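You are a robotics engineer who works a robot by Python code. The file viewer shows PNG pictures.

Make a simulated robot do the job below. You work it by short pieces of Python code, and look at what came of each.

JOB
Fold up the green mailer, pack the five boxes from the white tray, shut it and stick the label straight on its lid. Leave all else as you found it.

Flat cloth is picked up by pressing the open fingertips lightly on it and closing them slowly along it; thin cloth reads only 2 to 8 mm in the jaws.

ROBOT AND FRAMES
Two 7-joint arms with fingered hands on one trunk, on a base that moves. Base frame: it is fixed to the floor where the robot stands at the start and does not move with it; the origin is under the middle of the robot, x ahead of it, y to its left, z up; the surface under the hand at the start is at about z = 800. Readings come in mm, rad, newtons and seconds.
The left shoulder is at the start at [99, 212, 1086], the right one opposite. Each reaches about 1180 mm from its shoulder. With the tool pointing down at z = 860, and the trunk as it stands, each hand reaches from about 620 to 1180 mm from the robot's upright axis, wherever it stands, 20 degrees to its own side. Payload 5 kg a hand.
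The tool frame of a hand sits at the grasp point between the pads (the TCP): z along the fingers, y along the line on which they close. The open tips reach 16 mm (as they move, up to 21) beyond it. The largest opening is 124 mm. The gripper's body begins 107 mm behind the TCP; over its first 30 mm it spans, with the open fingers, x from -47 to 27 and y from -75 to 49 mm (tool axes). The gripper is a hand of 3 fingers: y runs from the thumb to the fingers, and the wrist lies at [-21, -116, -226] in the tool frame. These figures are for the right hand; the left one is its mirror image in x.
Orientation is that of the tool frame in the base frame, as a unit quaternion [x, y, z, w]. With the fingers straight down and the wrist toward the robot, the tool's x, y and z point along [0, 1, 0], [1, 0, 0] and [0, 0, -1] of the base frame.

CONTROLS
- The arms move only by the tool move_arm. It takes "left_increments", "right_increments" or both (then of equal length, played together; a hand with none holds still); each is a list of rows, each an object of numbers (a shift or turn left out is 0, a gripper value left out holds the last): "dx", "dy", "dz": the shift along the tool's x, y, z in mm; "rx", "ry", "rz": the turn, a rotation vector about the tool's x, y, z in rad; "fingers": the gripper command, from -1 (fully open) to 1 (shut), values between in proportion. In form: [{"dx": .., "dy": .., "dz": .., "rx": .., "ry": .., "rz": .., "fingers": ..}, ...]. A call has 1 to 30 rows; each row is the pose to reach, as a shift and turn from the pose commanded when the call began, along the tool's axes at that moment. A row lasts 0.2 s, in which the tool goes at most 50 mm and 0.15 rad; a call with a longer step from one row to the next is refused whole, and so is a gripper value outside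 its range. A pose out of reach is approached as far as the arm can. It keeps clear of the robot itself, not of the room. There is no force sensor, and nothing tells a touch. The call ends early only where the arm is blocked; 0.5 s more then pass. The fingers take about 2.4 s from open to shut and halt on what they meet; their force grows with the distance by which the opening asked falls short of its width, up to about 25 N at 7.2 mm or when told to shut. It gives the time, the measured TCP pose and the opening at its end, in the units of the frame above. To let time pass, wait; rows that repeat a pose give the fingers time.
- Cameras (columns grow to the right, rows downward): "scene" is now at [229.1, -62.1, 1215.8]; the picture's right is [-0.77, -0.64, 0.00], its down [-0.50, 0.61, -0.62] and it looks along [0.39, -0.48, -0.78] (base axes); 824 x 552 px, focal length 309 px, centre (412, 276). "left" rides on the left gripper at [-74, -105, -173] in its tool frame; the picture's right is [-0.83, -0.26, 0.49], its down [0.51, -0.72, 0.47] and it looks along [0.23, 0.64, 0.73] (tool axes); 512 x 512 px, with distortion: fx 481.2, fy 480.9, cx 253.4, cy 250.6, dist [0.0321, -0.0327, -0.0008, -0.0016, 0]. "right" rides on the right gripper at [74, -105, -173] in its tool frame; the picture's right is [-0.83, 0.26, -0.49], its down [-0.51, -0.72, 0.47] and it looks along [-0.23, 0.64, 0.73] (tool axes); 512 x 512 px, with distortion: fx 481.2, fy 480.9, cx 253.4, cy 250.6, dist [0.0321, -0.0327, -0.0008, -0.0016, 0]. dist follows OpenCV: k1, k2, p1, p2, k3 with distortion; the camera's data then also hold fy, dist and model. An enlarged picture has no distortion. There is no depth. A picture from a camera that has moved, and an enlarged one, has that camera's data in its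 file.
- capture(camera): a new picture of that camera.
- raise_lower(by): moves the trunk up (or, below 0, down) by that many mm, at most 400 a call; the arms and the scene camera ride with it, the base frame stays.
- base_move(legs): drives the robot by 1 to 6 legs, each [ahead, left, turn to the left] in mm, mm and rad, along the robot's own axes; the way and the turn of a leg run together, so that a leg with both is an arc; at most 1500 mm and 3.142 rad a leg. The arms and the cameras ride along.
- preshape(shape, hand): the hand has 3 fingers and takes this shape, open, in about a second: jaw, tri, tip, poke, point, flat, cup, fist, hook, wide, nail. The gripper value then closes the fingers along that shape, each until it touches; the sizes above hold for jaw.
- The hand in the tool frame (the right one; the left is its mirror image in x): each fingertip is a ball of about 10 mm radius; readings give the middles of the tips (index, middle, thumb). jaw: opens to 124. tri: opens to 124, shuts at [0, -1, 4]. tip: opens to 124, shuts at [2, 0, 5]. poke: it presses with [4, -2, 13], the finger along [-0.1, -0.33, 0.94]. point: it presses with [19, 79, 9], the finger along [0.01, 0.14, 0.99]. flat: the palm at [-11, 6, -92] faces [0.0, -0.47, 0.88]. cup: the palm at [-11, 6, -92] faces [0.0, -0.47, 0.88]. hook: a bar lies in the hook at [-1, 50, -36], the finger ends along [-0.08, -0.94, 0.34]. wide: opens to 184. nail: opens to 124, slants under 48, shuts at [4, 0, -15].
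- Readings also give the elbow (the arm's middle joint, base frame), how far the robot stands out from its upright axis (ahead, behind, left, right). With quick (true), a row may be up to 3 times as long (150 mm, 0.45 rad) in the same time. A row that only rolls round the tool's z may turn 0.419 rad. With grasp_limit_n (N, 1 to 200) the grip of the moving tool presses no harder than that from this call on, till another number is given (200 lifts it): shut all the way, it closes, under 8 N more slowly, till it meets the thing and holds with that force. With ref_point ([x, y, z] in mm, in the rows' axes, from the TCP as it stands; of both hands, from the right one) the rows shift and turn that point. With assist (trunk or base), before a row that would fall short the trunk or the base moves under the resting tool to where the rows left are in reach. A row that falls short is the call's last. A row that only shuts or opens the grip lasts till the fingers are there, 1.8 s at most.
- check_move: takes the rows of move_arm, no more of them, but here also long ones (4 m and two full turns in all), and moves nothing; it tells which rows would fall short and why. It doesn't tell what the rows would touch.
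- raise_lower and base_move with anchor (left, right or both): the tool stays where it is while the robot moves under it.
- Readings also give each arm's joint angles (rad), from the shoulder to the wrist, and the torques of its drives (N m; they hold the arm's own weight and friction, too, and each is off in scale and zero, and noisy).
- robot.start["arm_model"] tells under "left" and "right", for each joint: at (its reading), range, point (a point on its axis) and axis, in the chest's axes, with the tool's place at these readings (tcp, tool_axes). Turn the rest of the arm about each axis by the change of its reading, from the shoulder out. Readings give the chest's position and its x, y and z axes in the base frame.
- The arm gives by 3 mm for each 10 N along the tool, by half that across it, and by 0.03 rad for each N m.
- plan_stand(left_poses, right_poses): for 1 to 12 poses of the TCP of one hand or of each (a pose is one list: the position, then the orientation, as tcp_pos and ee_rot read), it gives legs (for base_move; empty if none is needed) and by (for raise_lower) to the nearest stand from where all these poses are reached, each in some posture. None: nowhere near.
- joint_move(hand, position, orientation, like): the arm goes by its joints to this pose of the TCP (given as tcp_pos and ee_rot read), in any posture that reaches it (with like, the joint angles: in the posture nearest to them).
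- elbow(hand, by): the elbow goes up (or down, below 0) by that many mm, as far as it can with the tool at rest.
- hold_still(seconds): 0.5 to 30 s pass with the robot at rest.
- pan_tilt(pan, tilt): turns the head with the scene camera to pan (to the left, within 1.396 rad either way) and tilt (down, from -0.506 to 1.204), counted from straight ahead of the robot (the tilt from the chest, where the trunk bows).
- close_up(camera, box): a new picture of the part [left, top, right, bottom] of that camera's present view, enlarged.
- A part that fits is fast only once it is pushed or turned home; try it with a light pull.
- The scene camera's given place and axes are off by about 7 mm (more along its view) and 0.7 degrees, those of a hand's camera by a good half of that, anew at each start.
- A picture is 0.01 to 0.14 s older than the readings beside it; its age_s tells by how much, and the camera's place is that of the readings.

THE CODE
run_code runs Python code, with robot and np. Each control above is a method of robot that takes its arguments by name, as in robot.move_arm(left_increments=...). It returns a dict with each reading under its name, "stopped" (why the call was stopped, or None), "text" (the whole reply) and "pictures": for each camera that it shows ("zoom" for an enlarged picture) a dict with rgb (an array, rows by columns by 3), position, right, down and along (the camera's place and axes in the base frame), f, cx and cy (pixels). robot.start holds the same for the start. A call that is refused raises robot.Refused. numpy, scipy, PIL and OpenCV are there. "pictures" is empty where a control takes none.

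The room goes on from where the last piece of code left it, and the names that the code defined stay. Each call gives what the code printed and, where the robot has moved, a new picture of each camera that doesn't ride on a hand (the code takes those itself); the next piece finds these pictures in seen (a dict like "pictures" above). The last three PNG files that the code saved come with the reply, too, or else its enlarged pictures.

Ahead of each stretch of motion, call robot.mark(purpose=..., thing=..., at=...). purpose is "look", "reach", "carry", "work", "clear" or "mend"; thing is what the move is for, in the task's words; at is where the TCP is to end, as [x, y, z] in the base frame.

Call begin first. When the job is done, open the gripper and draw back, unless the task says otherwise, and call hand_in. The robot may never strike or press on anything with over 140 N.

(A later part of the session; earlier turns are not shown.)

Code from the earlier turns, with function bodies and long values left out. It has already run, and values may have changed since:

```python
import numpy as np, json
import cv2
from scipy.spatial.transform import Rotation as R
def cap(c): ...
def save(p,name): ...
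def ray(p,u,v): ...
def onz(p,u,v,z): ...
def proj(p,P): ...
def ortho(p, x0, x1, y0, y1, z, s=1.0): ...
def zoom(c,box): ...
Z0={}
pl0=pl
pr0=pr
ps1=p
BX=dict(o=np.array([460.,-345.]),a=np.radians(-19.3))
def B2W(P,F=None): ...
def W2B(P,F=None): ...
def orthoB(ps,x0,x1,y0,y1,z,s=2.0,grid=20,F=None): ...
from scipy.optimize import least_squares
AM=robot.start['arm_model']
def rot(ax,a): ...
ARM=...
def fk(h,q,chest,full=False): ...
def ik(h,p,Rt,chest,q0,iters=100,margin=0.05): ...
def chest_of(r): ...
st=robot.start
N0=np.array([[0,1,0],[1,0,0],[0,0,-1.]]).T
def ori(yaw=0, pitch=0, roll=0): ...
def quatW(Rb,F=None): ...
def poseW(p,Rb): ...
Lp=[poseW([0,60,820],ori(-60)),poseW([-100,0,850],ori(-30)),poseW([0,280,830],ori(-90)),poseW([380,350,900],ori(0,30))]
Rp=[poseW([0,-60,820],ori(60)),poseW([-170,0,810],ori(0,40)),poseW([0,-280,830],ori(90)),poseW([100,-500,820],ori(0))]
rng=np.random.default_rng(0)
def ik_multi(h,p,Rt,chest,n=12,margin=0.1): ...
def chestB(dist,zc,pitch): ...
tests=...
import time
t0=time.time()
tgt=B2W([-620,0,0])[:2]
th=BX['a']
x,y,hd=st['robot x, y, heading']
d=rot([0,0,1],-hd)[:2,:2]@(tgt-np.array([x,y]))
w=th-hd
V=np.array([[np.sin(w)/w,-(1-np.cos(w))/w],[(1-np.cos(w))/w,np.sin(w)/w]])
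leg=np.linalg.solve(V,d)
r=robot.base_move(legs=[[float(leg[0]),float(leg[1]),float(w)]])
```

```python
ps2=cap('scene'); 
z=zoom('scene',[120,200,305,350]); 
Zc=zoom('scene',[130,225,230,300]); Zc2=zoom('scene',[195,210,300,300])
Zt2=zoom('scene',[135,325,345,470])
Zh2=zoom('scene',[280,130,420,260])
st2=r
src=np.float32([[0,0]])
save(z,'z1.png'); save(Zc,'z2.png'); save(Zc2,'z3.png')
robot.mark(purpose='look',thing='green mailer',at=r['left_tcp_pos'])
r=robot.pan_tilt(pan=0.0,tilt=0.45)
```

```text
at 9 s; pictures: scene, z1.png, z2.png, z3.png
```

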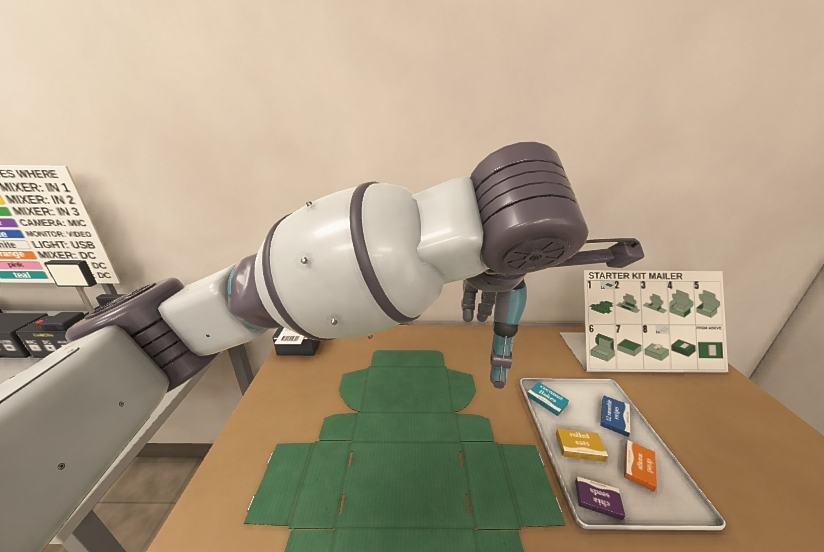

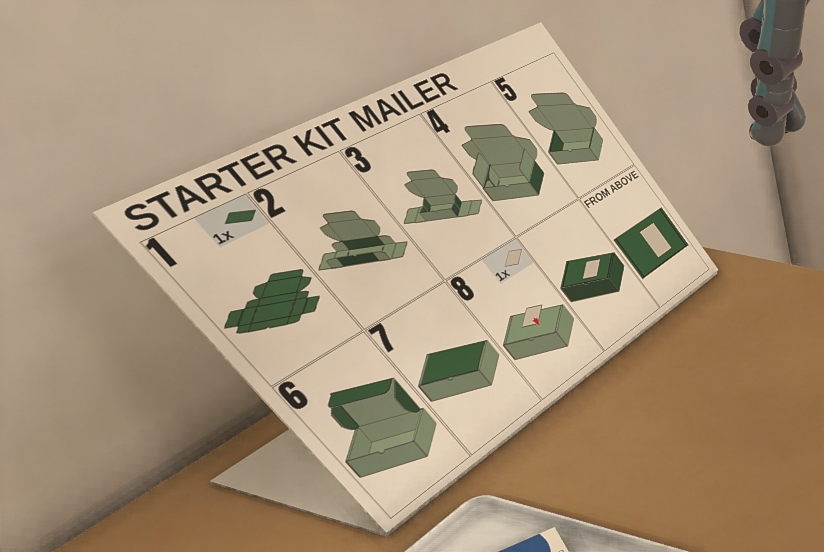

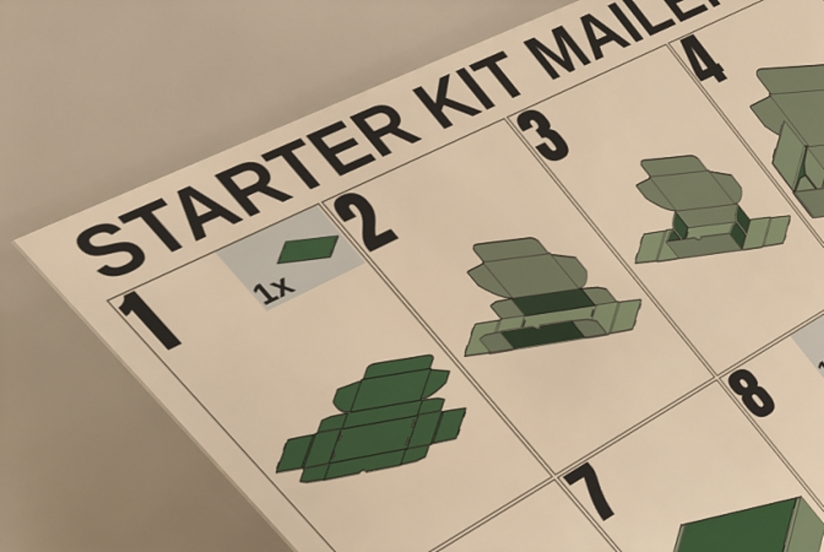

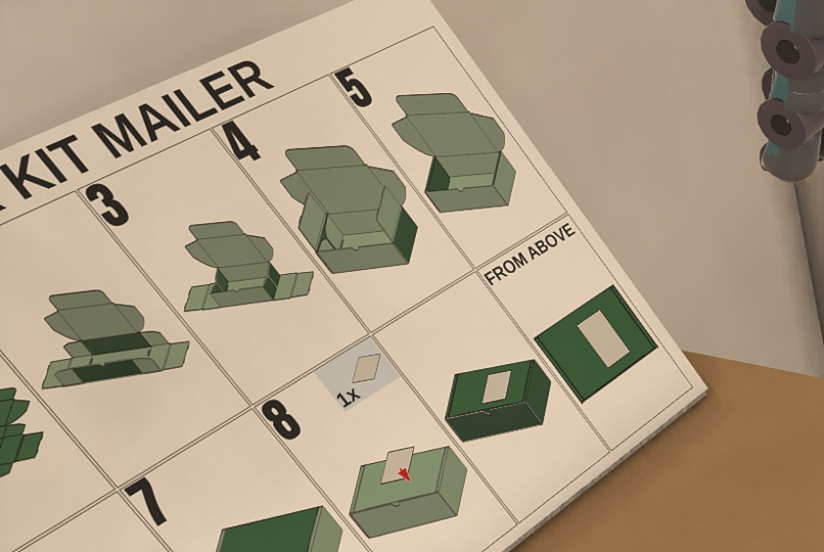

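```python
ps3=cap('scene'); st3=r
z=zoom('scene',[578,265,735,378]); save(z,'z1.png')
Z3={k:zoom('scene',b) for k,b in dict(l=[235,400,435,552],r=[385,400,585,552],t=[320,335,490,450],tray=[510,370,735,540],lab=[250,310,350,377],h=[450,280,550,400]).items()}
r=robot.pan_tilt(pan=0.0,tilt=0.8); st4=r
ps4=cap('scene')
pl4=cap('left'); pr4=cap('right')
save(pl4,'l.png'); save(pr4,'r.png')
```

```text
at 10 s; pictures: scene, z1.png, l.png, r.png
```

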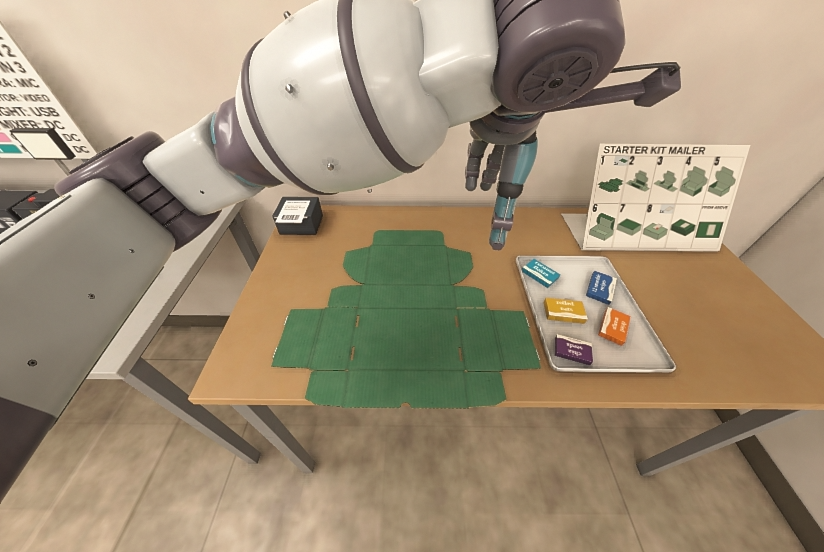

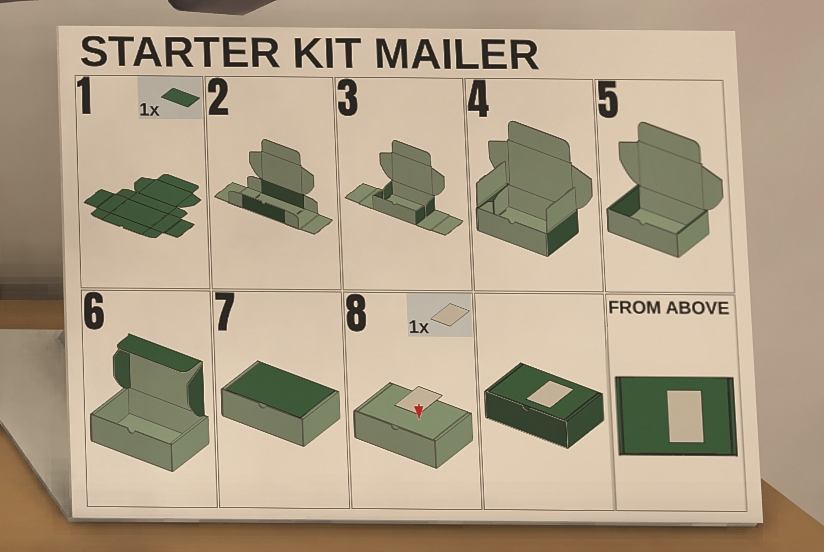

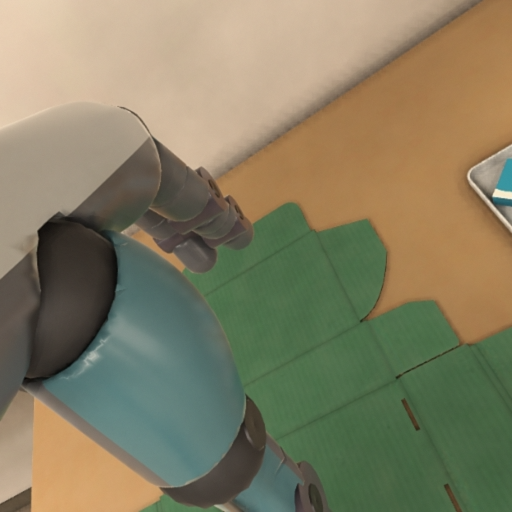

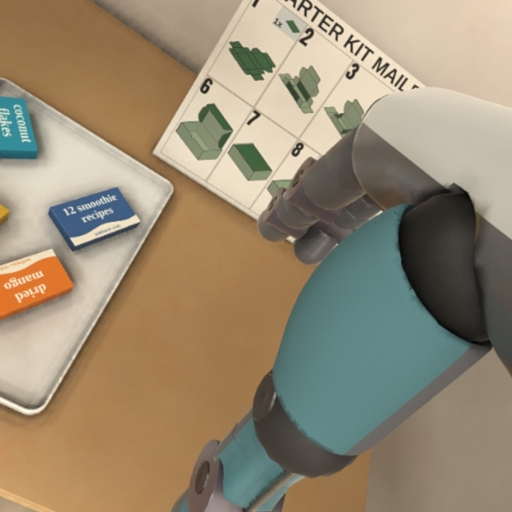

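```python
Z4={k:zoom('scene',b) for k,b in dict(l=[262,290,432,415],r=[385,290,555,415],t=[325,220,490,330],tray=[505,250,685,380],lab=[250,185,350,252],h=[450,160,550,260],tl=[180,350,280,420]).items()}
ZL4={k:zoom('left',b) for k,b in dict(a=[230,190,430,390],b=[312,312,512,512]).items()}
def contour_pts(p,n=250):
    im=p['rgb'].astype(np.float32); im=cv2.GaussianBlur(im,(0,0),0.8)
    g=(im[...,1]-im[...,0])/(im[...,1]+im[...,0]+1)      # green vs wood
    b=(im[...,1]-im[...,2])/(im[...,1]+im[...,2]+1)
    green=((g>0.04)&(b>0.08)&(im[...,1]>45)).astype(np.uint8)
    wood=((g<-0.08)&(b>0.1)).astype(np.uint8)
    green=cv2.morphologyEx(green,cv2.MORPH_OPEN,np.ones((3,3)))
    cs,_=cv2.findContours(green,cv2.RETR_LIST,cv2.CHAIN_APPROX_NONE)
    P=np.vstack([c[:,0] for c in cs if len(c)>150]).astype(float)
    h,w=g.shape
    P=P[(P[:,0]>6)&(P[:,0]<w-7)&(P[:,1]>6)&(P[:,1]<h-7)]
    wd=cv2.dilate(wood,np.ones((11,11)))
    P=P[wd[P[:,1].astype(int),P[:,0].astype(int)]>0]
    gs=cv2.GaussianBlur(green.astype(np.float32),(0,0),2); gy,gx=np.gradient(gs)
    nn=np.stack([gx[P[:,1].astype(int),P[:,0].astype(int)],gy[P[:,1].astype(int),P[:,0].astype(int)]],-1); nn/=np.linalg.norm(nn,axis=1)[:,None]+1e-9
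    P=P-0.5*nn
    return P[np.linspace(0,len(P)-1,min(n,len(P))).astype(int)]
def camrays(p,P):
    if p.get('dist') is not None:
        K=np.array([[p['f'],0,p['cx']],[0,p.get('fy',p['f']),p['cy']],[0,0,1]])
        xy=cv2.undistortPoints(P[:,None].astype(float),K,np.array(p['dist'],float))[:,0]
    else: xy=(P-[p['cx'],p['cy']])/p['f']
    return np.c_[xy,np.ones(len(xy))]
for k in ('l','r'): print({kk:v for kk,v in Z4[k].items() if kk!='rgb'})
print({kk:v for kk,v in ps4.items() if kk!='rgb'})
print({kk:v for kk,v in ZL4['a'].items() if kk!='rgb'})
save(orthoB([ps4,Z4['t'],Z4['l'],Z4['r']],-200,440,-340,340,803,2.0),'o.png')
save(orthoB([pl4,ZL4['a'],ZL4['b']],-200,440,-340,340,803,2.0),'o2.png')
```

```text
{'position': array([  66. , -210.5, 1436.5]), 'right': array([-0.3276, -0.9448,  0.    ]), 'down': array([-0.6778,  0.235 , -0.6967]), 'along': array([ 0.6582, -0.2282, -0.7174]), 'f': 1363.5, 'cx': 699.0, 'cy': -61.8, 'age_s': 0.022}
{'position': array([  66. , -210.5, 1436.5]), 'right': array([-0.3276, -0.9448,  0.    ]), 'down': array([-0.6778,  0.235 , -0.6967]), 'along': array([ 0.6582, -0.2282, -0.7174]), 'f': 1363.5, 'cx': 155.9, 'cy': -61.8, 'age_s': 0.022}
{'position': array([  66. , -210.5, 1436.5]), 'right': array([-0.3276, -0.9448,  0.    ]), 'down': array([-0.6778,  0.235 , -0.6967]), 'along': array([ 0.6582, -0.2282, -0.7174]), 'f': 308.8, 'cx': 412.0, 'cy': 276.0, 'age_s': 0.022}
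{'position': array([ 269.6, -483.3, 1341.7]), 'right': array([-0.5209, -0.6972, -0.4925]), 'down': array([-0.5135,  0.7168, -0.4718]), 'along': array([ 0.6819,  0.0071, -0.7314]), 'f': 1233.2, 'cx': 60.1, 'cy': 155.1, 'age_s': 0.029}
at 10 s; pictures: o.png, o2.png
```

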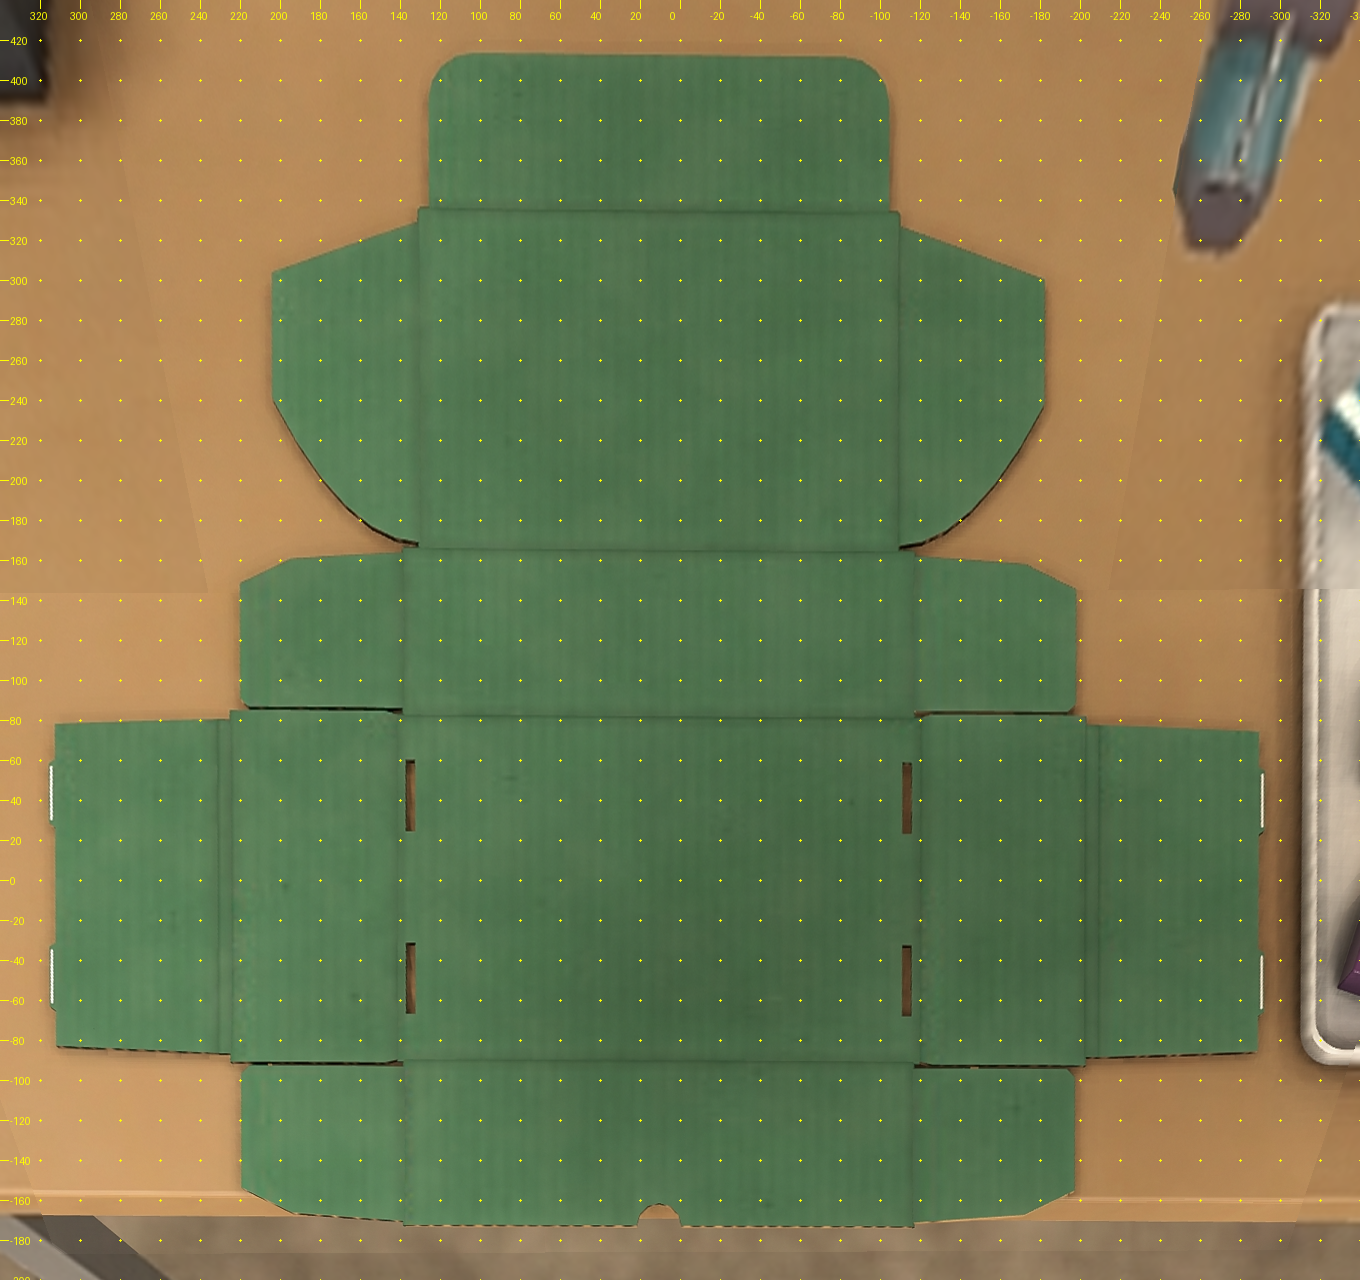

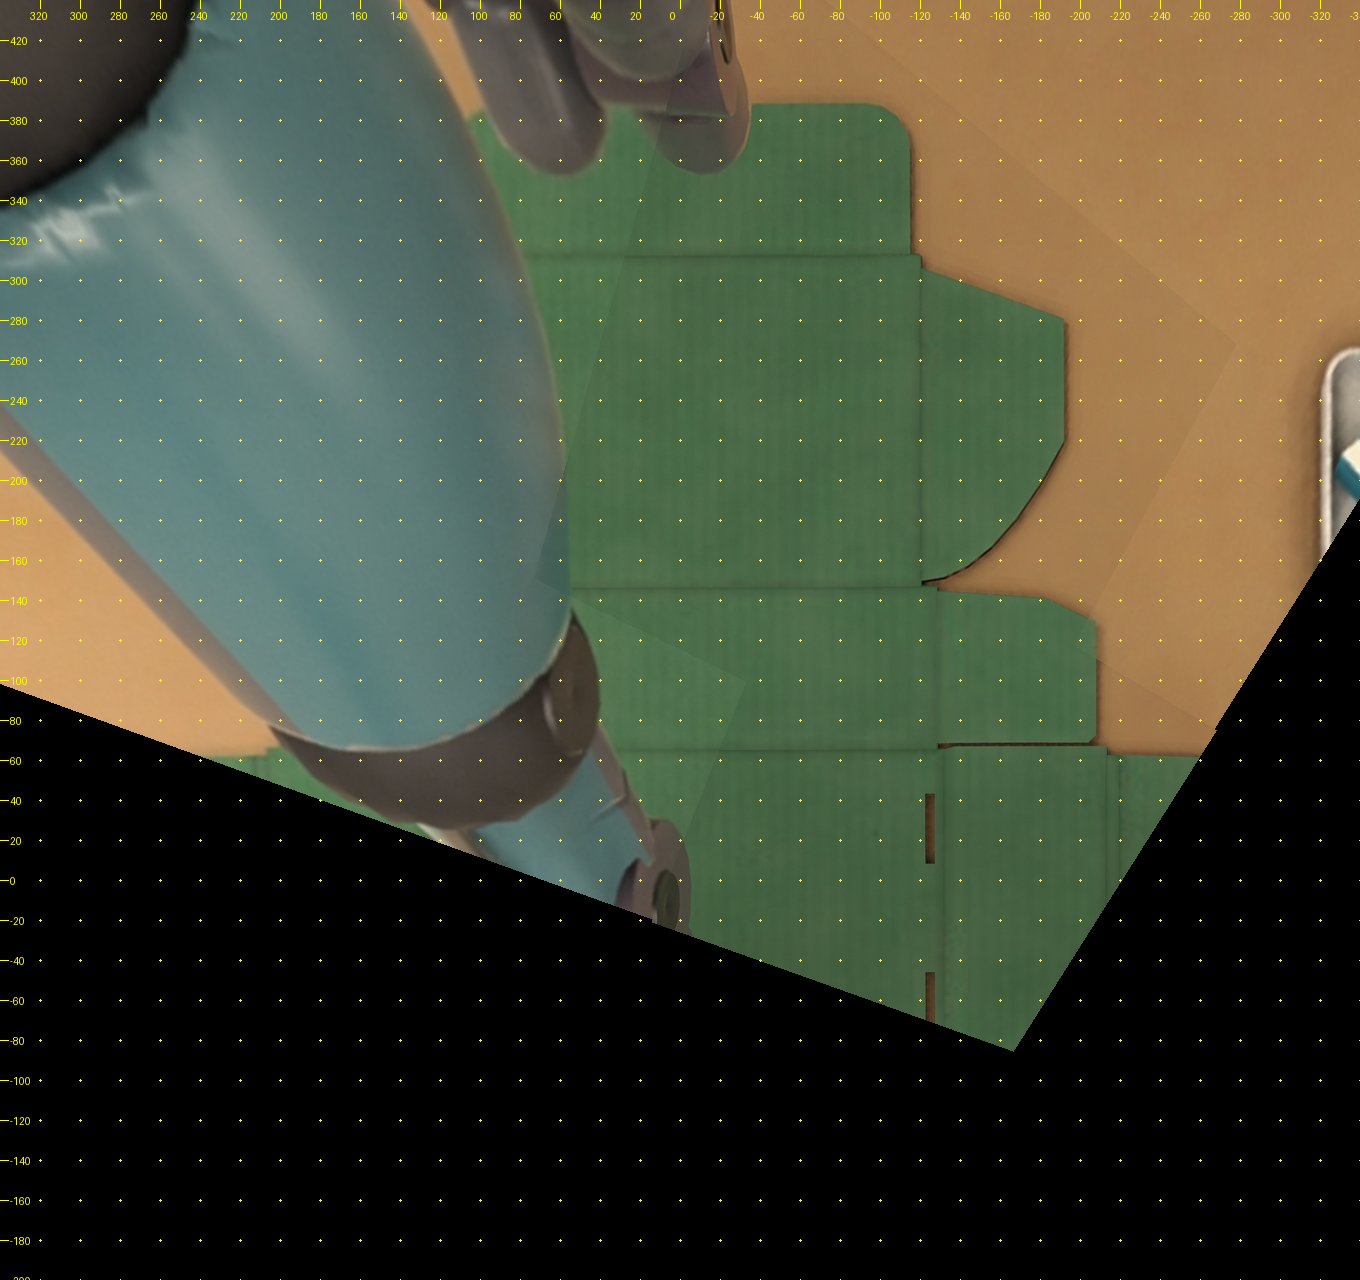

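```python
# outline, left half (y>0), front to back, in blank coordinates (centre of base = 0)
V0=np.array([[-168,12],[-168,126],[-166,127],[-162,181],[-150,206],[-91,206],[-88,203],[-87,211],[-83,211.5],[-80,297],[-61,297],[-58,300],[-30,300],[-27,297],[27,297],[30,300],[58,300],[61,297],[80,297],[83,211.5],[87,211],[88,203],[91,206],[150,206],[162,181],[166,127],[170,119],[174,137],[186,154],[208,172],[241,191],[304,191],[330,119],[338,119],[338,114],[392,114],[404,111],[412,103],[416,90],[416,0]],float)
views=[('scene',0,Z0[k]) for k in 'abcd']+[('scene',0,ps1),('left',0,pl0),('right',0,pr0)]+[('scene',1,Z3[k]) for k in 'lrt']+[('scene',1,Z4[k]) for k in 'lrt']+[('left',1,ZL4[k]) for k in 'ab']+[('scene',1,Zt2)]
def prep(views):
    D=[]
    for c,g,p in views:
        P=contour_pts(p); D.append(dict(c=c,g=g,p=p,P=P,d=camrays(p,P+0.5),Rc=np.array([p['right'],p['down'],p['along']]).T,o=np.array(p['position'])))
    return D
D=prep(views)
def segdist(Q,V):
    A=V[:-1];Bv=V[1:]-A
    t=np.clip(((Q[:,None]-A)*Bv).sum(-1)/(Bv*Bv).sum(-1),0,1)
    E=Q[:,None]-(A+t[...,None]*Bv); dd=np.linalg.norm(E,axis=-1); j=dd.argmin(1); i=np.arange(len(Q))
    sg=np.sign(Bv[j,0]*E[i,j,1]-Bv[j,1]*E[i,j,0])
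    return dd[i,j]*sg
CI={'scene':0,'left':1,'right':2}
def unpack(x): return x[:18].reshape(3,6),x[18:22],x[22:25],x[25],x[26:]
def resid(x,D,shape=True,ret=False):
    cam,bl,g1,sc,dv=unpack(x)
    V=V0*(1+sc)+(dv.reshape(-1,2) if len(dv) else 0)
    F=dict(o=bl[:2],a=bl[3]/100); out=[];Qs=[]
    for v in D:
        e=cam[CI[v['c']]]
        Rc=v['Rc']@R.from_rotvec(np.radians(e[3:])).as_matrix(); o=v['o']+v['Rc']@e[:3]
        if v['g']==0:
            Rz=rot([0,0,1],g1[2]/1000); Rc=Rz@Rc; o=Rz@o+[g1[0],g1[1],0]
        d=v['d']@Rc.T; t=(bl[2]-o[2])/d[:,2]; Q=W2B(o+d*t[:,None],F)[:,:2]; Qs.append(Q.copy()); Q[:,1]=np.abs(Q[:,1])
        s=np.clip(t.mean()/v['p']['f']*1.0,0.5,3)
        r_=segdist(Q,V)/s
        out.append(np.sign(r_)*np.sqrt(np.log1p((r_/RS)**2))*RS*0.3)
    if ret: return out,Qs,V
    pri=np.r_[cam[0]/[5,5,8,.5,.5,.5],cam[1]/[3,3,4,.3,.3,.3],cam[2]/[3,3,4,.3,.3,.3],g1/[1.5,1.5,2],(bl[2]-803)/10,dv/1.5]
    return np.concatenate(out+[pri])
x=np.zeros(26); x[18:22]=[452,-342,803,np.radians(-19.3)*100]
for RS in (30,8,2):
    s=least_squares(resid,x,args=(D,),x_scale=1.0,diff_step=None); x=s.x; print(RS,s.cost,x.round(2))
x=np.r_[x,np.zeros(V0.size)]
RS=1.5; s=least_squares(resid,x,args=(D,),max_nfev=30); x=s.x
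cam,bl,g1,sc,dv=unpack(x); print(s.cost,cam.round(2),bl.round(2),np.degrees(bl[3]/100),g1.round(2),sc)
cov=np.linalg.inv(s.jac.T@s.jac); print(np.sqrt(np.diag(cov))[:26].round(2))
out,Qs,V=resid(x,D,ret=True); print([ (v['c'],round(float(np.median(np.abs(o)))/0.3,2)) for v,o in zip(D,out)]); print(V.round(1).tolist())
xfit=x
```

```text
30 47167.35479787238 [ 6.8300e+00  1.3440e+01 -4.3000e-01  7.0000e-02  2.2000e-01 -1.0000e-01
 -1.8000e+00  1.5940e+01 -6.3100e+00  6.8000e-01 -2.8000e-01 -1.3800e+00
 -7.8900e+00  5.0700e+00 -1.3820e+01  4.3000e-01  9.0000e-02  3.9000e-01
  4.3478e+02 -3.3519e+02  8.1554e+02 -3.4000e+01  3.2500e+00 -2.5700e+00
 -4.1600e+00 -3.0000e-02]
8 6778.943818570435 [ 7.6000e+00  1.5030e+01  2.0100e+00  9.0000e-02  3.0000e-02 -1.2000e-01
 -6.6200e+00  8.7300e+00 -2.6300e+00  3.7000e-01  5.0000e-02 -0.0000e+00
 -5.7000e+00  5.8800e+00 -9.0000e+00  3.4000e-01  2.1000e-01  4.1000e-01
  4.3911e+02 -3.3498e+02  8.0797e+02 -3.3780e+01  1.8500e+00 -2.9400e+00
 -1.4000e-01 -2.0000e-02]
2 886.8364807096325 [ 7.6000e+00  1.4660e+01  2.7200e+00  3.0000e-02 -0.0000e+00 -1.3000e-01
 -6.6800e+00  6.6700e+00 -2.8000e-01  2.3000e-01  1.0000e-01  7.0000e-02
 -3.9500e+00  5.2200e+00 -6.9400e+00  2.0000e-01  1.4000e-01  4.0000e-01
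  4.4067e+02 -3.3507e+02  8.0519e+02 -3.3750e+01  1.7500e+00 -2.1400e+00
  2.0000e-02 -2.0000e-02]
435.6909450696307 [[ 3.59  7.82  4.77 -0.38  0.29 -0.26]
 [-5.11  0.87  2.45 -0.16  0.1   0.24]
 [-0.5   3.69 -2.09 -0.03 -0.01 -0.01]] [ 442.36 -336.36  803.64  -33.79] -19.358444820666875 [ 0.44 -0.51 -0.02] -0.016401431186512955
[0.52 0.62 0.35 0.04 0.04 0.02 0.99 1.04 0.89 0.08 0.08 0.09 1.71 1.42
 1.39 0.18 0.22 0.16 0.55 0.4  0.78 0.06 0.35 0.41 0.53 0.  ]
[('scene', 0.3), ('scene', 0.33), ('scene', 0.42), ('scene', 0.51), ('scene', 0.75), ('left', 0.26), ('right', 0.26), ('scene', 0.39), ('scene', 0.44), ('scene', 0.39), ('scene', 0.3), ('scene', 0.37), ('scene', 0.38), ('left', 0.31), ('left', 4.52), ('scene', 0.25)]
[[-163.8, 10.6], [-164.0, 124.4], [-162.1, 124.9], [-158.2, 178.3], [-146.5, 204.1], [-89.7, 204.2], [-85.2, 198.0], [-84.8, 208.3], [-80.9, 208.7], [-77.4, 294.1], [-60.4, 294.4], [-57.6, 295.8], [-29.1, 295.7], [-26.6, 294.4], [26.6, 294.4], [29.6, 295.8], [57.7, 295.7], [60.4, 294.7], [78.7, 294.2], [81.7, 209.2], [85.4, 208.7], [86.7, 198.2], [90.8, 204.2], [147.6, 204.2], [159.6, 178.9], [163.3, 126.3], [167.7, 117.5], [172.3, 134.0], [183.8, 150.8], [204.9, 168.9], [237.1, 188.4], [298.3, 188.4], [323.5, 117.4], [331.3, 117.2], [331.4, 112.1], [385.5, 112.0], [396.4, 108.1], [403.6, 99.9], [405.1, 88.6], [405.0, 0.0]]
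at 10 s; pictures: none, as the robot has not moved
```

```python
CAM=cam.copy(); BX=dict(o=bl[:2].copy(),a=bl[3]/100); ZT=803.6
def fix(p,c):
    e=CAM[CI[c]]; q=dict(p); Rc=np.array([p['right'],p['down'],p['along']]).T
    q['position']=np.array(p['position'])+Rc@e[:3]
    Rn=R.from_matrix(Rc).as_matrix()@R.from_rotvec(np.radians(e[3:])).as_matrix()
    q['right'],q['down'],q['along']=Rn.T; q['cx']=p['cx']-0.5; q['cy']=p['cy']-0.5; q['raw']=p; q['cam']=c
    return q
def C(c): return fix(cap(c),c)
def Zm(c,box): return fix(zoom(c,box),c)
def ZB(c,P,half,name=None):
    # zoom of camera c about box-frame point P with half size in mm
    p=C(c); W=B2W(np.array(P,float)); uv=proj(p,W)[0]; dist=(W-p['position'])@p['along']; hw=half*p['f']/dist
    h,w=p['rgb'].shape[:2]; a=w/h
    box=[max(0,uv[0]-hw*a),max(0,uv[1]-hw),min(w,uv[0]+hw*a),min(h,uv[1]+hw)]
    z=Zm(c,box)
    if name: save(z,name)
    return z
def onB(p,u,v,z): return W2B(onz(p,u,v,z))
def rayB(p,u,v):
    o,d=ray(p,u,v); return W2B(o),rot([0,0,1],-BX['a'])@d
def onplane(p,u,v,ax,val):
    o,d=rayB(p,u,v); return o+d*(val-o[ax])/d[ax]
def tri(*obs):
    A=np.zeros((3,3));b=np.zeros(3);L=[]
    for p,u,v in obs:
        o,d=rayB(p,u,v); M=np.eye(3)-np.outer(d,d); A+=M;b+=M@o;L.append((M,o))
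    X=np.linalg.solve(A,b); return X.round(1),[round(float(np.linalg.norm(M@(X-o))),1) for M,o in L]
def pB(p,P): return proj(p,B2W(np.array(P,float)))
save(orthoB([fix(q,'scene') for q in (ps4,Z4['l'],Z4['r'])],-190,100,-320,320,ZT-1,2.4,grid=10),'o.png')
# ---- motion helpers (box frame) ----
from scipy.interpolate import PchipInterpolator, CubicSpline
from scipy.spatial.transform import Slerp, RotationSpline
ST={'r':st4}
def meas(h,r=None):
    r=r or ST['r']; return W2B(np.array(r[h+'_tcp_pos'])),rot([0,0,1],-BX['a'])@R.from_quat(r[h+'_ee_rot']).as_matrix()
CMD={}; FG={'left':-1.,'right':-1.}
def sync(h): CMD[h]=(np.array(ST['r'][h+'_tcp_pos'],float),R.from_quat(ST['r'][h+'_ee_rot']).as_matrix())
def cmdB(h): return W2B(CMD[h][0]),rot([0,0,1],-BX['a'])@CMD[h][1]
sync('left'); sync('right')
def tips(h,r=None):
    r=r or ST['r']; p,Rm=meas(h,r); return p+np.array(r[h+'_fingertips'])@Rm.T
def path(h,wps,step=35,rstep=0.11,n=None,ease=True,start=None):
    """wps: list of (pos,R[,fingers]); returns list of (pos,R,f)"""
    p0,R0=start[:2] if start else cmdB(h)
    P=[p0];Rs=[R0];F=[start[2] if start else FG[h]]
    for w in wps:
        P.append(np.array(w[0],float)); Rs.append(w[1] if w[1] is not None else Rs[-1]); F.append(w[2] if len(w)>2 else F[-1])
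    P=np.array(P); RR=R.from_matrix(np.array(Rs))
    seg=[max(np.linalg.norm(P[i+1]-P[i])/step,(RR[i].inv()*RR[i+1]).magnitude()/rstep,abs(F[i+1]-F[i])/0.17,1e-3) for i in range(len(P)-1)]
    T=np.r_[0,np.cumsum(seg)]
    fp=PchipInterpolator(T,P); sl=Slerp(T,RR)
    n=n or max(1,int(np.ceil(T[-1]+(1.2 if ease else 0))))
    if ease and n>=4:
        w=np.ones(n); w[0]=0.5; w[-1]=0.35; w[-2]=0.8
    else: w=np.ones(n)
    ts=np.minimum(np.cumsum(w)/w.sum()*T[-1],T[-1])
    return [(fp(t),sl(t).as_matrix(),float(np.interp(t,T,F))) for t in ts]
def rows(h,tr):
    p0,R0=CMD[h]; Rz=rot([0,0,1],BX['a']); out=[]
    for p,Rm,f in tr:
        d=R0.T@(B2W(p)-p0); w=R.from_matrix(R0.T@Rz@Rm).as_rotvec()
        out.append(dict(dx=float(d[0]),dy=float(d[1]),dz=float(d[2]),rx=float(w[0]),ry=float(w[1]),rz=float(w[2]),fingers=float(np.clip(f,-1,1))))
    return out
def report(hs=('left','right')):
    r=ST['r']
    for h in hs:
        p,Rm=meas(h); pc,Rc=cmdB(h)
        print(h[0].upper(),'tcp',p.round(1),'err',(p-pc).round(1),'rot err',R.from_matrix(Rm@Rc.T).as_rotvec().round(3),'open',r[h+'_opening'],'elbow',W2B(np.array(r[h+'_elbow'])).round(0))
        print('   tips',tips(h).round(1).tolist(),'q',r[h+'_joint angles'])
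LOG=[]
def go(left=None,right=None,quiet=False,**kw):
    trs={h:t for h,t in (('left',left),('right',right)) if t}
    n=max(len(t) for t in trs.values())
    trs={h:list(t)+[t[-1]]*(n-len(t)) for h,t in trs.items()}
    k=int(np.ceil(n/30)); sz=int(np.ceil(n/k))
    for i in range(0,n,sz):
        r=robot.move_arm(**{h+'_increments':rows(h,t[i:i+sz]) for h,t in trs.items()},**kw); ST['r']=r; LOG.append(r)
        for h,t in trs.items():
            p,Rm,f=t[i:i+sz][-1]; CMD[h]=(B2W(p),rot([0,0,1],BX['a'])@Rm); FG[h]=f
        if r['stopped']:
            print('STOPPED:',r['stopped']); print(r['text'][:600]); report(trs.keys())
            for h in trs: sync(h)
            return False
    if not quiet: report(trs.keys())
    return True
def check(left=None,right=None):
    trs={h:t for h,t in (('left',left),('right',right)) if t}
    n=max(len(t) for t in trs.values())
    trs={h:list(t)+[t[-1]]*(n-len(t)) for h,t in trs.items()}
    idx=np.unique(np.linspace(0,n-1,min(n,30)).round().astype(int))
    r=robot.check_move(**{h+'_increments':rows(h,[t[i] for i in idx]) for h,t in trs.items()}); print('check',n,r['text']); return r
def chestBnow():
    c=chest_of(ST['r']); return W2B(c[0]),rot([0,0,1],-BX['a'])@c[1]
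def simulate(h,tr,q=None,verbose=True):
    q=np.array(q if q is not None else ST['r'][h+'_joint angles']); ch=chestBnow(); worst=0; out=[]
    for p,Rm,f in tr:
        q,e=ik(h,p,Rm,ch,q,60,0.02); worst=max(worst,e); out.append(q)
    pts=fk(h,q,ch,True)[2]
    if verbose: print(h,'sim worst',round(worst,4),'q',q.round(2),'elbow',pts[3].round(0),'wrist',pts[5].round(0))
    return q
def mark(purpose,thing,p): robot.mark(purpose=purpose,thing=thing,at=[round(float(v),1) for v in B2W(np.array(p,float))])
def fing(op): return 1-2*op/124
report(); print(chestBnow()[0])
```

```text
L tcp [ -11.4 -120.2 1170.3] err [0. 0. 0.] rot err [0. 0. 0.] open 123.5 elbow [ -75.  303. 1223.]
   tips [[59.1, -128.5, 1165.7], [59.8, -104.2, 1165.6], [-83.3, -120.4, 1168.3]] q [1.817, 0.276, -1.159, 2.084, 0.911, -2.011, 1.489]
R tcp [-108.4 -635.7 1166. ] err [0. 0. 0.] rot err [0. 0. 0.] open 123.7 elbow [-530. -501. 1667.]
   tips [[-36.3, -626.7, 1161.8], [-36.5, -652.0, 1161.2], [-179.8, -635.8, 1163.7]] q [0.454, 2.559, -0.784, 2.019, 0.234, 0.325, 1.984]
[-557.48535162   -6.60704779 1291.4       ]
at 10 s; pictures: o.png
```

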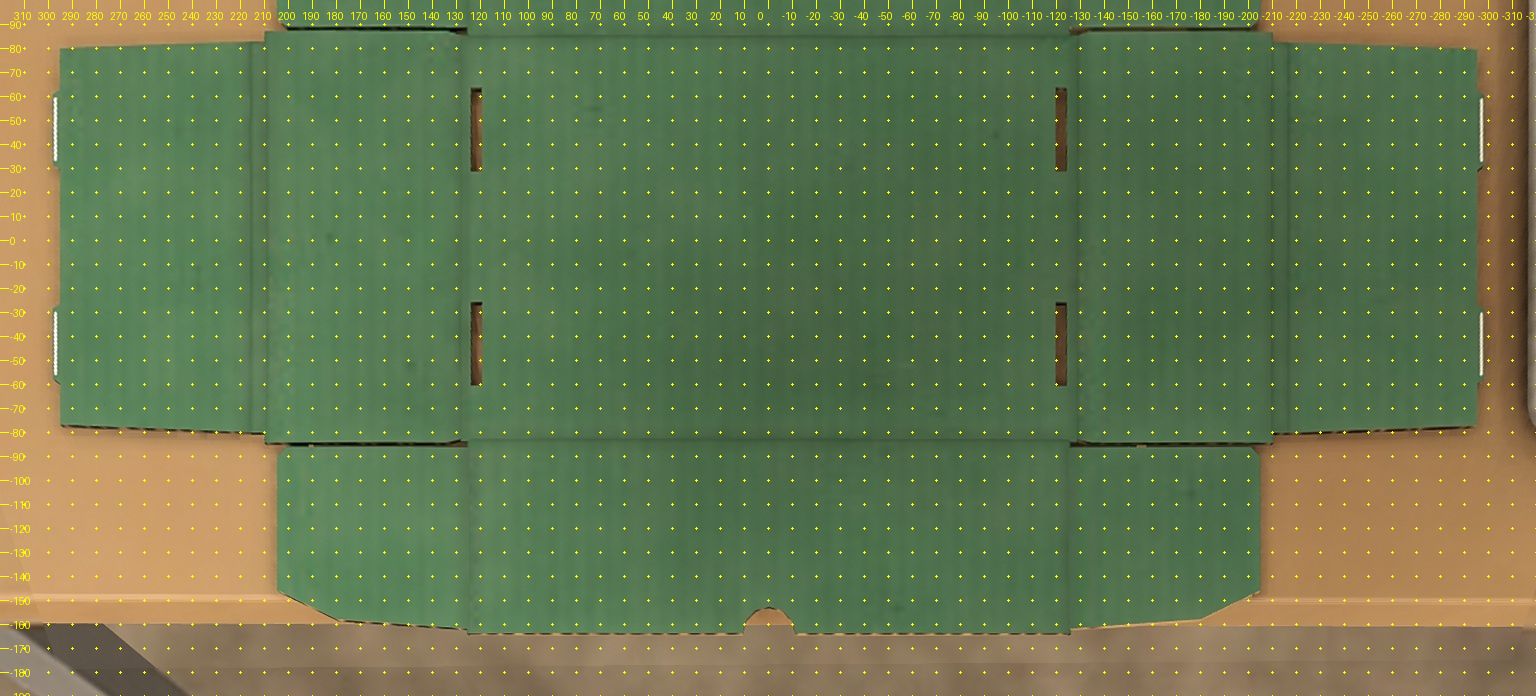

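```python
RL=ori(-85,0,0)
print(ori(-90,0,10).round(2)); print(ori(90,0,-45).round(2)); print(ori(90,0,45).round(2))
```

```text
[[ 0.98  0.    0.17]
 [ 0.   -1.    0.  ]
 [ 0.17  0.   -0.98]]
[[-0.71  0.    0.71]
 [ 0.    1.   -0.  ]
 [-0.71  0.   -0.71]]
[[-0.71  0.   -0.71]
 [ 0.    1.    0.  ]
 [ 0.71  0.   -0.71]]
at 10 s; pictures: none, as the robot has not moved
```

```python
RL=ori(-85,0,3); RR_=ori(80,0,-48)
trL=path('left',[([0,45,ZT+15+70],RL,fing(64))])
trR=path('right',[([-200,-250,960],ori(55,0,-32)),([-205,-50,815],RR_)])
check(trL,trR); qL=simulate('left',trL); qR=simulate('right',trR)
print(len(trL),len(trR))
tr2=trR+path('right',[([-172,-40,790],RR_),([-140,-40,850],RR_),([-60,-40,865],RR_)],start=trR[-1])
check(None,tr2); simulate('right',tr2)
```

```text
check 22 right hand would fall short: row 7, 8, 9, 10, 11, 12, 13, 14, 15, 16, 17, 18, 19, 20, 21, 22 (row 7: joint 4 at its end (1 is at the shoulder); short by 13.0 mm and 0.035 rad; the last pose is in reach with the trunk moved by 50.0 mm; with assist the robot looks for a place from which the rows are in reach)
left fingertips at the last pose, as now bent (base frame): [[432.0, -362.0, 884.0], [456.0, -369.0, 884.0], [477.0, -226.0, 886.0]]
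right fingertips at the last pose, as now bent (base frame): [[265.0, -253.0, 806.0], [281.0, -260.0, 824.0], [199.0, -380.0, 814.0]]
left sim worst 0.001 q [ 1.48  0.84 -1.33  1.98  1.45 -0.96 -0.48] elbow [-233.  539. 1126.] wrist [-1.000e+00  1.610e+02  1.115e+03]
right sim worst 0.3756 q [-0.31 -0.38 -0.09  2.49  0.46 -1.11 -2.07] elbow [-803.  -38.  926.] wrist [-373. -136.  971.]
15 22
check 29 right hand would fall short: row 7, 8, 9, 10, 11, 12, 13, 14, 15, 16, 17, 18, 19, 20, 21, 22, 23, 24, 25, 26, 27, 28, 29 (row 7: joint 4 at its end (1 is at the shoulder); short by 15.0 mm and 0.035 rad; another posture of the arm reaches the last pose; with assist the robot looks for a place from which the rows are in reach)
right fingertips at the last pose, as now bent (base frame): [[405.0, -291.0, 856.0], [421.0, -299.0, 874.0], [339.0, -418.0, 864.0]]
right sim worst 0.3756 q [ 0.13 -0.38 -0.07  2.39  0.29 -1.36 -1.84] elbow [-624.  -38.  847.] wrist [-231. -128. 1032.]
at 10 s; pictures: scene
```

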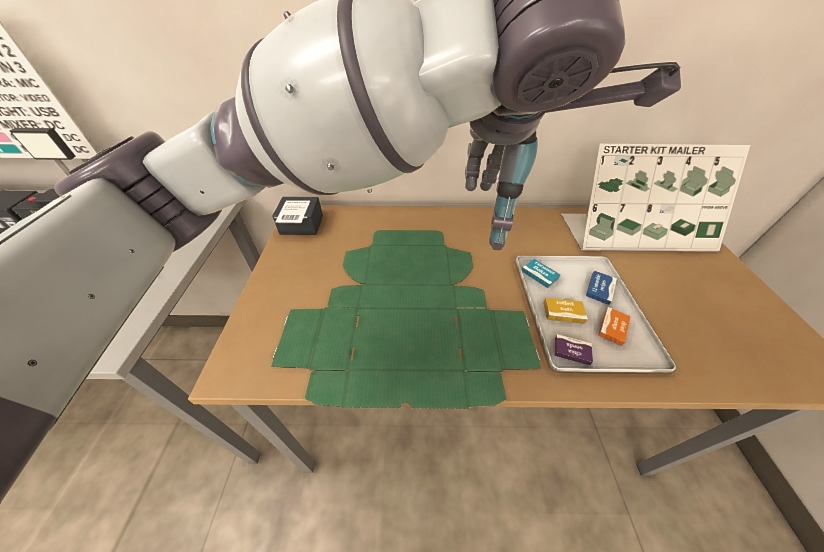

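```python
def family(h,p,Rm,n=40):
    ch=chestBnow(); s=ik_multi(h,np.array(p,float),Rm,ch,n,0.05); out=[]
    for q in s:
        out.append((q,fk(h,q,ch,True)[2][3]))
    out.sort(key=lambda t:-t[1][2])
    for q,e in out[::max(1,len(out)//10)]: print('  ',q.round(2),e.round(0))
family('right',[-172,-60,790],RR_)
for wps in ([([-120,-480,960],ori(35,0,-15)),([-190,-230,860],ori(70,0,-38)),([-205,-70,815],RR_)],):
    trR=path('right',wps); check(None,trR); simulate('right',trR)
    tr2=trR+path('right',[([-172,-60,790],RR_),([-140,-60,850],RR_),([-60,-60,865],RR_)],start=trR[-1])
    check(None,tr2)
```

```text
[ 1.78  0.62 -2.52  2.43  2.65  1.3  -2.27] [-149. -478. 1179.]
   [ 1.73  0.67 -2.45  2.43  2.65  1.27 -2.34] [-168. -498. 1163.]
   [ 1.67  0.73 -2.37  2.44 -0.49 -1.23  0.73] [-190. -518. 1146.]
   [ 1.23  0.92 -1.88  2.43  2.7   1.06 -2.78] [-312. -577. 1060.]
   [ 0.37  0.83 -0.95  2.43 -0.21 -0.86 -0.31] [-526. -550.  937.]
   [-0.22 -0.35 -0.04  2.44 -2.67  1.13  1.11] [-772.  -53.  898.]
   [-0.22 -0.35 -0.04  2.44 -2.67  1.13  1.11] [-772.  -53.  898.]
   [-0.22 -0.29 -0.07  2.44 -2.68  1.1   1.17] [-776.  -81.  890.]
   [-0.04  0.41 -0.44  2.43  0.15 -0.85 -1.07] [-699. -396.  868.]
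   [-0.07  0.35 -0.4   2.43  0.19 -0.86 -1.16] [-715. -369.  864.]
check 22 right hand would fall short: row 13, 14, 15, 16, 17, 18, 19, 20, 21, 22 (row 13: joint 4 at its end (1 is at the shoulder); short by 25.0 mm and 0.052 rad; the last pose is in reach with the trunk moved by 50.0 mm; with assist the robot looks for a place from which the rows are in reach)
right fingertips at the last pose, as now bent (base frame): [[259.0, -272.0, 806.0], [274.0, -279.0, 824.0], [192.0, -398.0, 814.0]]
right sim worst 0.1519 q [-0.27 -0.1  -0.14  2.49  0.45 -1.   -1.79] elbow [-808. -167.  890.] wrist [-372. -157.  967.]
check 29 right hand would fall short: row 13, 14, 15, 16, 17, 18, 19, 20, 21, 22, 23, 24, 25, 26, 27, 28 (row 13: joint 4 at its end (1 is at the shoulder); short by 25.0 mm and 0.052 rad; another posture of the arm reaches the last pose; with assist the robot looks for a place from which the rows are in reach)
right fingertips at the last pose, as now bent (base frame): [[399.0, -310.0, 856.0], [414.0, -318.0, 874.0], [332.0, -437.0, 864.0]]
at 10 s; pictures: scene
```

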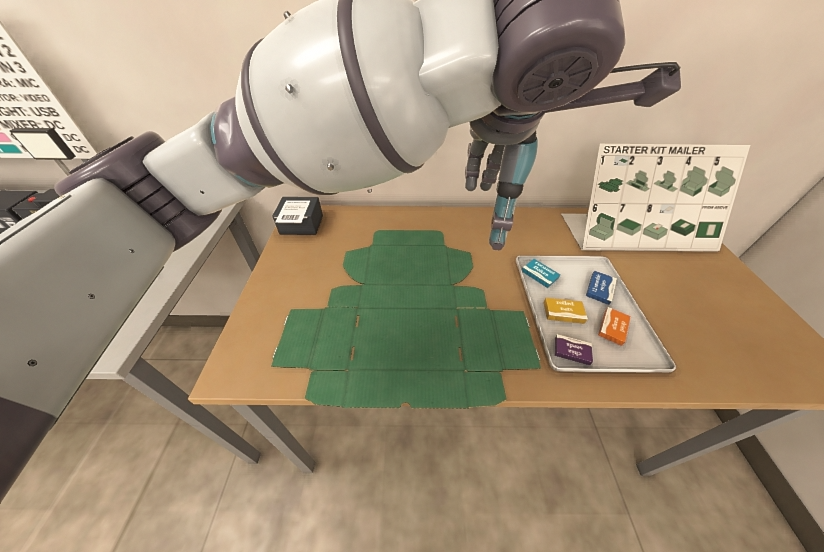

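```python
RR_=ori(85,0,-60)
def wr(h,p,Rm): return np.array(p)+Rm@np.array([-21 if h=='right' else 21,-116,-226])
SH={h:fk(h,ST['r'][h+'_joint angles'],chestBnow(),True)[2][1] for h in ('left','right')}; print(SH)
def wd(h,tr): return [int(np.linalg.norm(wr(h,p,Rm)-SH[h])) for p,Rm,f in tr]
wps=[([-100,-500,960],ori(30,0,-15)),([-170,-280,850],ori(65,0,-42)),([-195,-50,797],RR_)]
trR=path('right',wps); print(wd('right',trR)); check(None,trR); simulate('right',trR)
tr2=trR+path('right',[([-168,-40,790],RR_),([-140,-40,850],RR_),([-60,-40,865],RR_)],start=trR[-1]); print(wd('right',tr2))
check(None,tr2)
```

```text
{'left': array([-539.69026984,  205.14436345, 1283.55366931]), 'right': array([-538.49067462, -218.25393711, 1283.54592546])}
[542, 527, 512, 498, 485, 473, 461, 448, 430, 409, 389, 370, 355, 343, 338, 337, 339, 344, 352, 363, 375, 386, 391]
check 23 right hand would fall short: row 14, 15, 16, 17, 18, 19, 20, 21, 22, 23 (row 14: joint 4 at its end (1 is at the shoulder); short by 31.0 mm and 0.087 rad; another posture of the arm reaches the last pose; with assist the robot looks for a place from which the rows are in reach)
right fingertips at the last pose, as now bent (base frame): [[271.0, -254.0, 787.0], [283.0, -259.0, 808.0], [214.0, -386.0, 796.0]]
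right sim worst 0.0769 q [-0.2   0.38 -0.41  2.42  0.17 -0.57 -1.36] elbow [-764. -382.  893.] wrist [-389. -149.  928.]
[542, 527, 512, 498, 485, 473, 461, 448, 430, 409, 389, 370, 355, 343, 338, 337, 339, 344, 352, 363, 375, 386, 391, 404, 406, 379, 374, 386, 402, 411]
check 30 right hand would fall short: row 14, 15, 16, 17, 18, 19, 20, 21, 22, 23, 24, 25, 26, 27, 28 (row 14: joint 4 at its end (1 is at the shoulder); short by 31.0 mm and 0.087 rad; another posture of the arm reaches the last pose; with assist the robot looks for a place from which the rows are in reach)
right fingertips at the last pose, as now bent (base frame): [[401.0, -290.0, 855.0], [414.0, -294.0, 877.0], [345.0, -421.0, 864.0]]
at 10 s; pictures: scene
```

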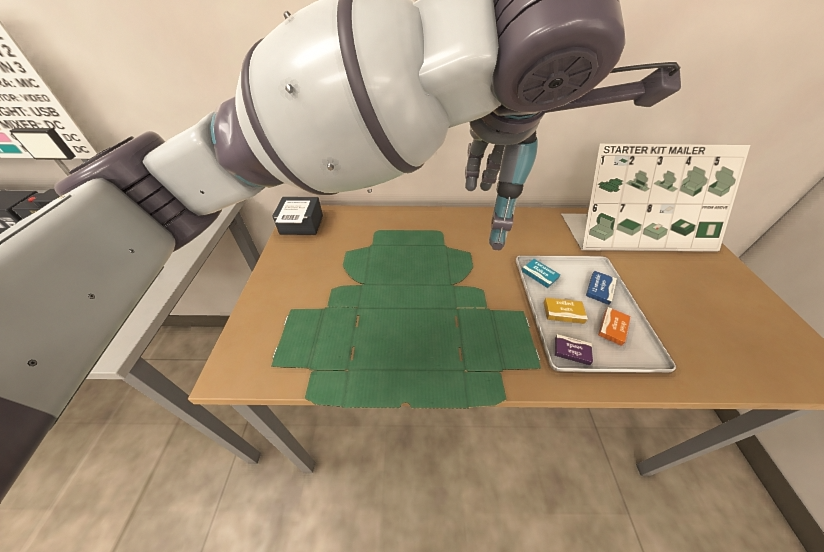

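```python
RR_=ori(90,0,-70)
wps=[([-110,-540,940],ori(30,0,-22)),([-200,-340,800],ori(68,0,-55)),([-198,-45,790],RR_)]
trR=path('right',wps); print(wd('right',trR)); check(None,trR); simulate('right',trR)
tr2=trR+path('right',[([-168,-40,790],RR_),([-140,-40,850],RR_),([-60,-40,865],RR_)],start=trR[-1]); print(wd('right',tr2))
check(None,tr2)
for p_,Rm,f in trR[8:]: print(p_.round(0),(p_+Rm@[9,71,4]).round(0),(p_+Rm@[0,-72,2]).round(0))
```

```text
[541, 524, 509, 495, 482, 471, 461, 450, 437, 424, 412, 404, 400, 398, 398, 397, 395, 394, 395, 396, 400, 405, 412, 419, 422]
check 25 every row is in reach
right fingertips at the last pose, as now bent (base frame): [[266.0, -247.0, 780.0], [275.0, -249.0, 803.0], [219.0, -382.0, 789.0]]
right sim worst 0.001 q [ 0.39  0.92 -1.18  2.35 -0.95 -0.64  0.01] elbow [-530. -578.  966.] wrist [-403. -161.  887.]
[541, 524, 509, 495, 482, 471, 461, 450, 437, 424, 412, 404, 400, 398, 398, 397, 395, 394, 395, 396, 400, 405, 412, 419, 422, 429, 429, 400, 394, 403, 418, 426]
check 32 every row is in reach
right fingertips at the last pose, as now bent (base frame): [[397.0, -288.0, 855.0], [407.0, -290.0, 879.0], [351.0, -423.0, 865.0]]
[-118. -513.  907.] [ -64. -466.  902.] [-175. -557.  904.]
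[-130. -491.  884.] [ -80. -440.  879.] [-183. -539.  880.]
[-145. -467.  862.] [ -99. -412.  857.] [-194. -519.  857.]
[-162. -441.  842.] [-120. -383.  836.] [-206. -498.  837.]
[-178. -414.  825.] [-141. -353.  818.] [-217. -474.  820.]
[-191. -386.  811.] [-158. -323.  804.] [-225. -450.  808.]
[-199. -358.  803.] [-171. -292.  794.] [-227. -424.  800.]
[-200. -329.  799.] [-176. -262.  790.] [-224. -397.  798.]
[-200. -299.  797.] [-179. -231.  788.] [-221. -367.  796.]
[-200. -267.  795.] [-182. -198.  786.] [-218. -337.  794.]
[-200. -234.  794.] [-184. -165.  785.] [-215. -304.  792.]
[-200. -200.  792.] [-187. -130.  784.] [-211. -271.  791.]
[-199. -164.  791.] [-190.  -94.  782.] [-208. -236.  790.]
[-199. -128.  791.] [-192.  -57.  782.] [-204. -199.  789.]
[-199.  -90.  790.] [-195.  -19.  781.] [-201. -162.  789.]
[-198.  -59.  790.] [-197.   12.  780.] [-197. -131.  789.]
[-198.  -45.  790.] [-197.   26.  780.] [-196. -117.  789.]
at 10 s; pictures: scene
```

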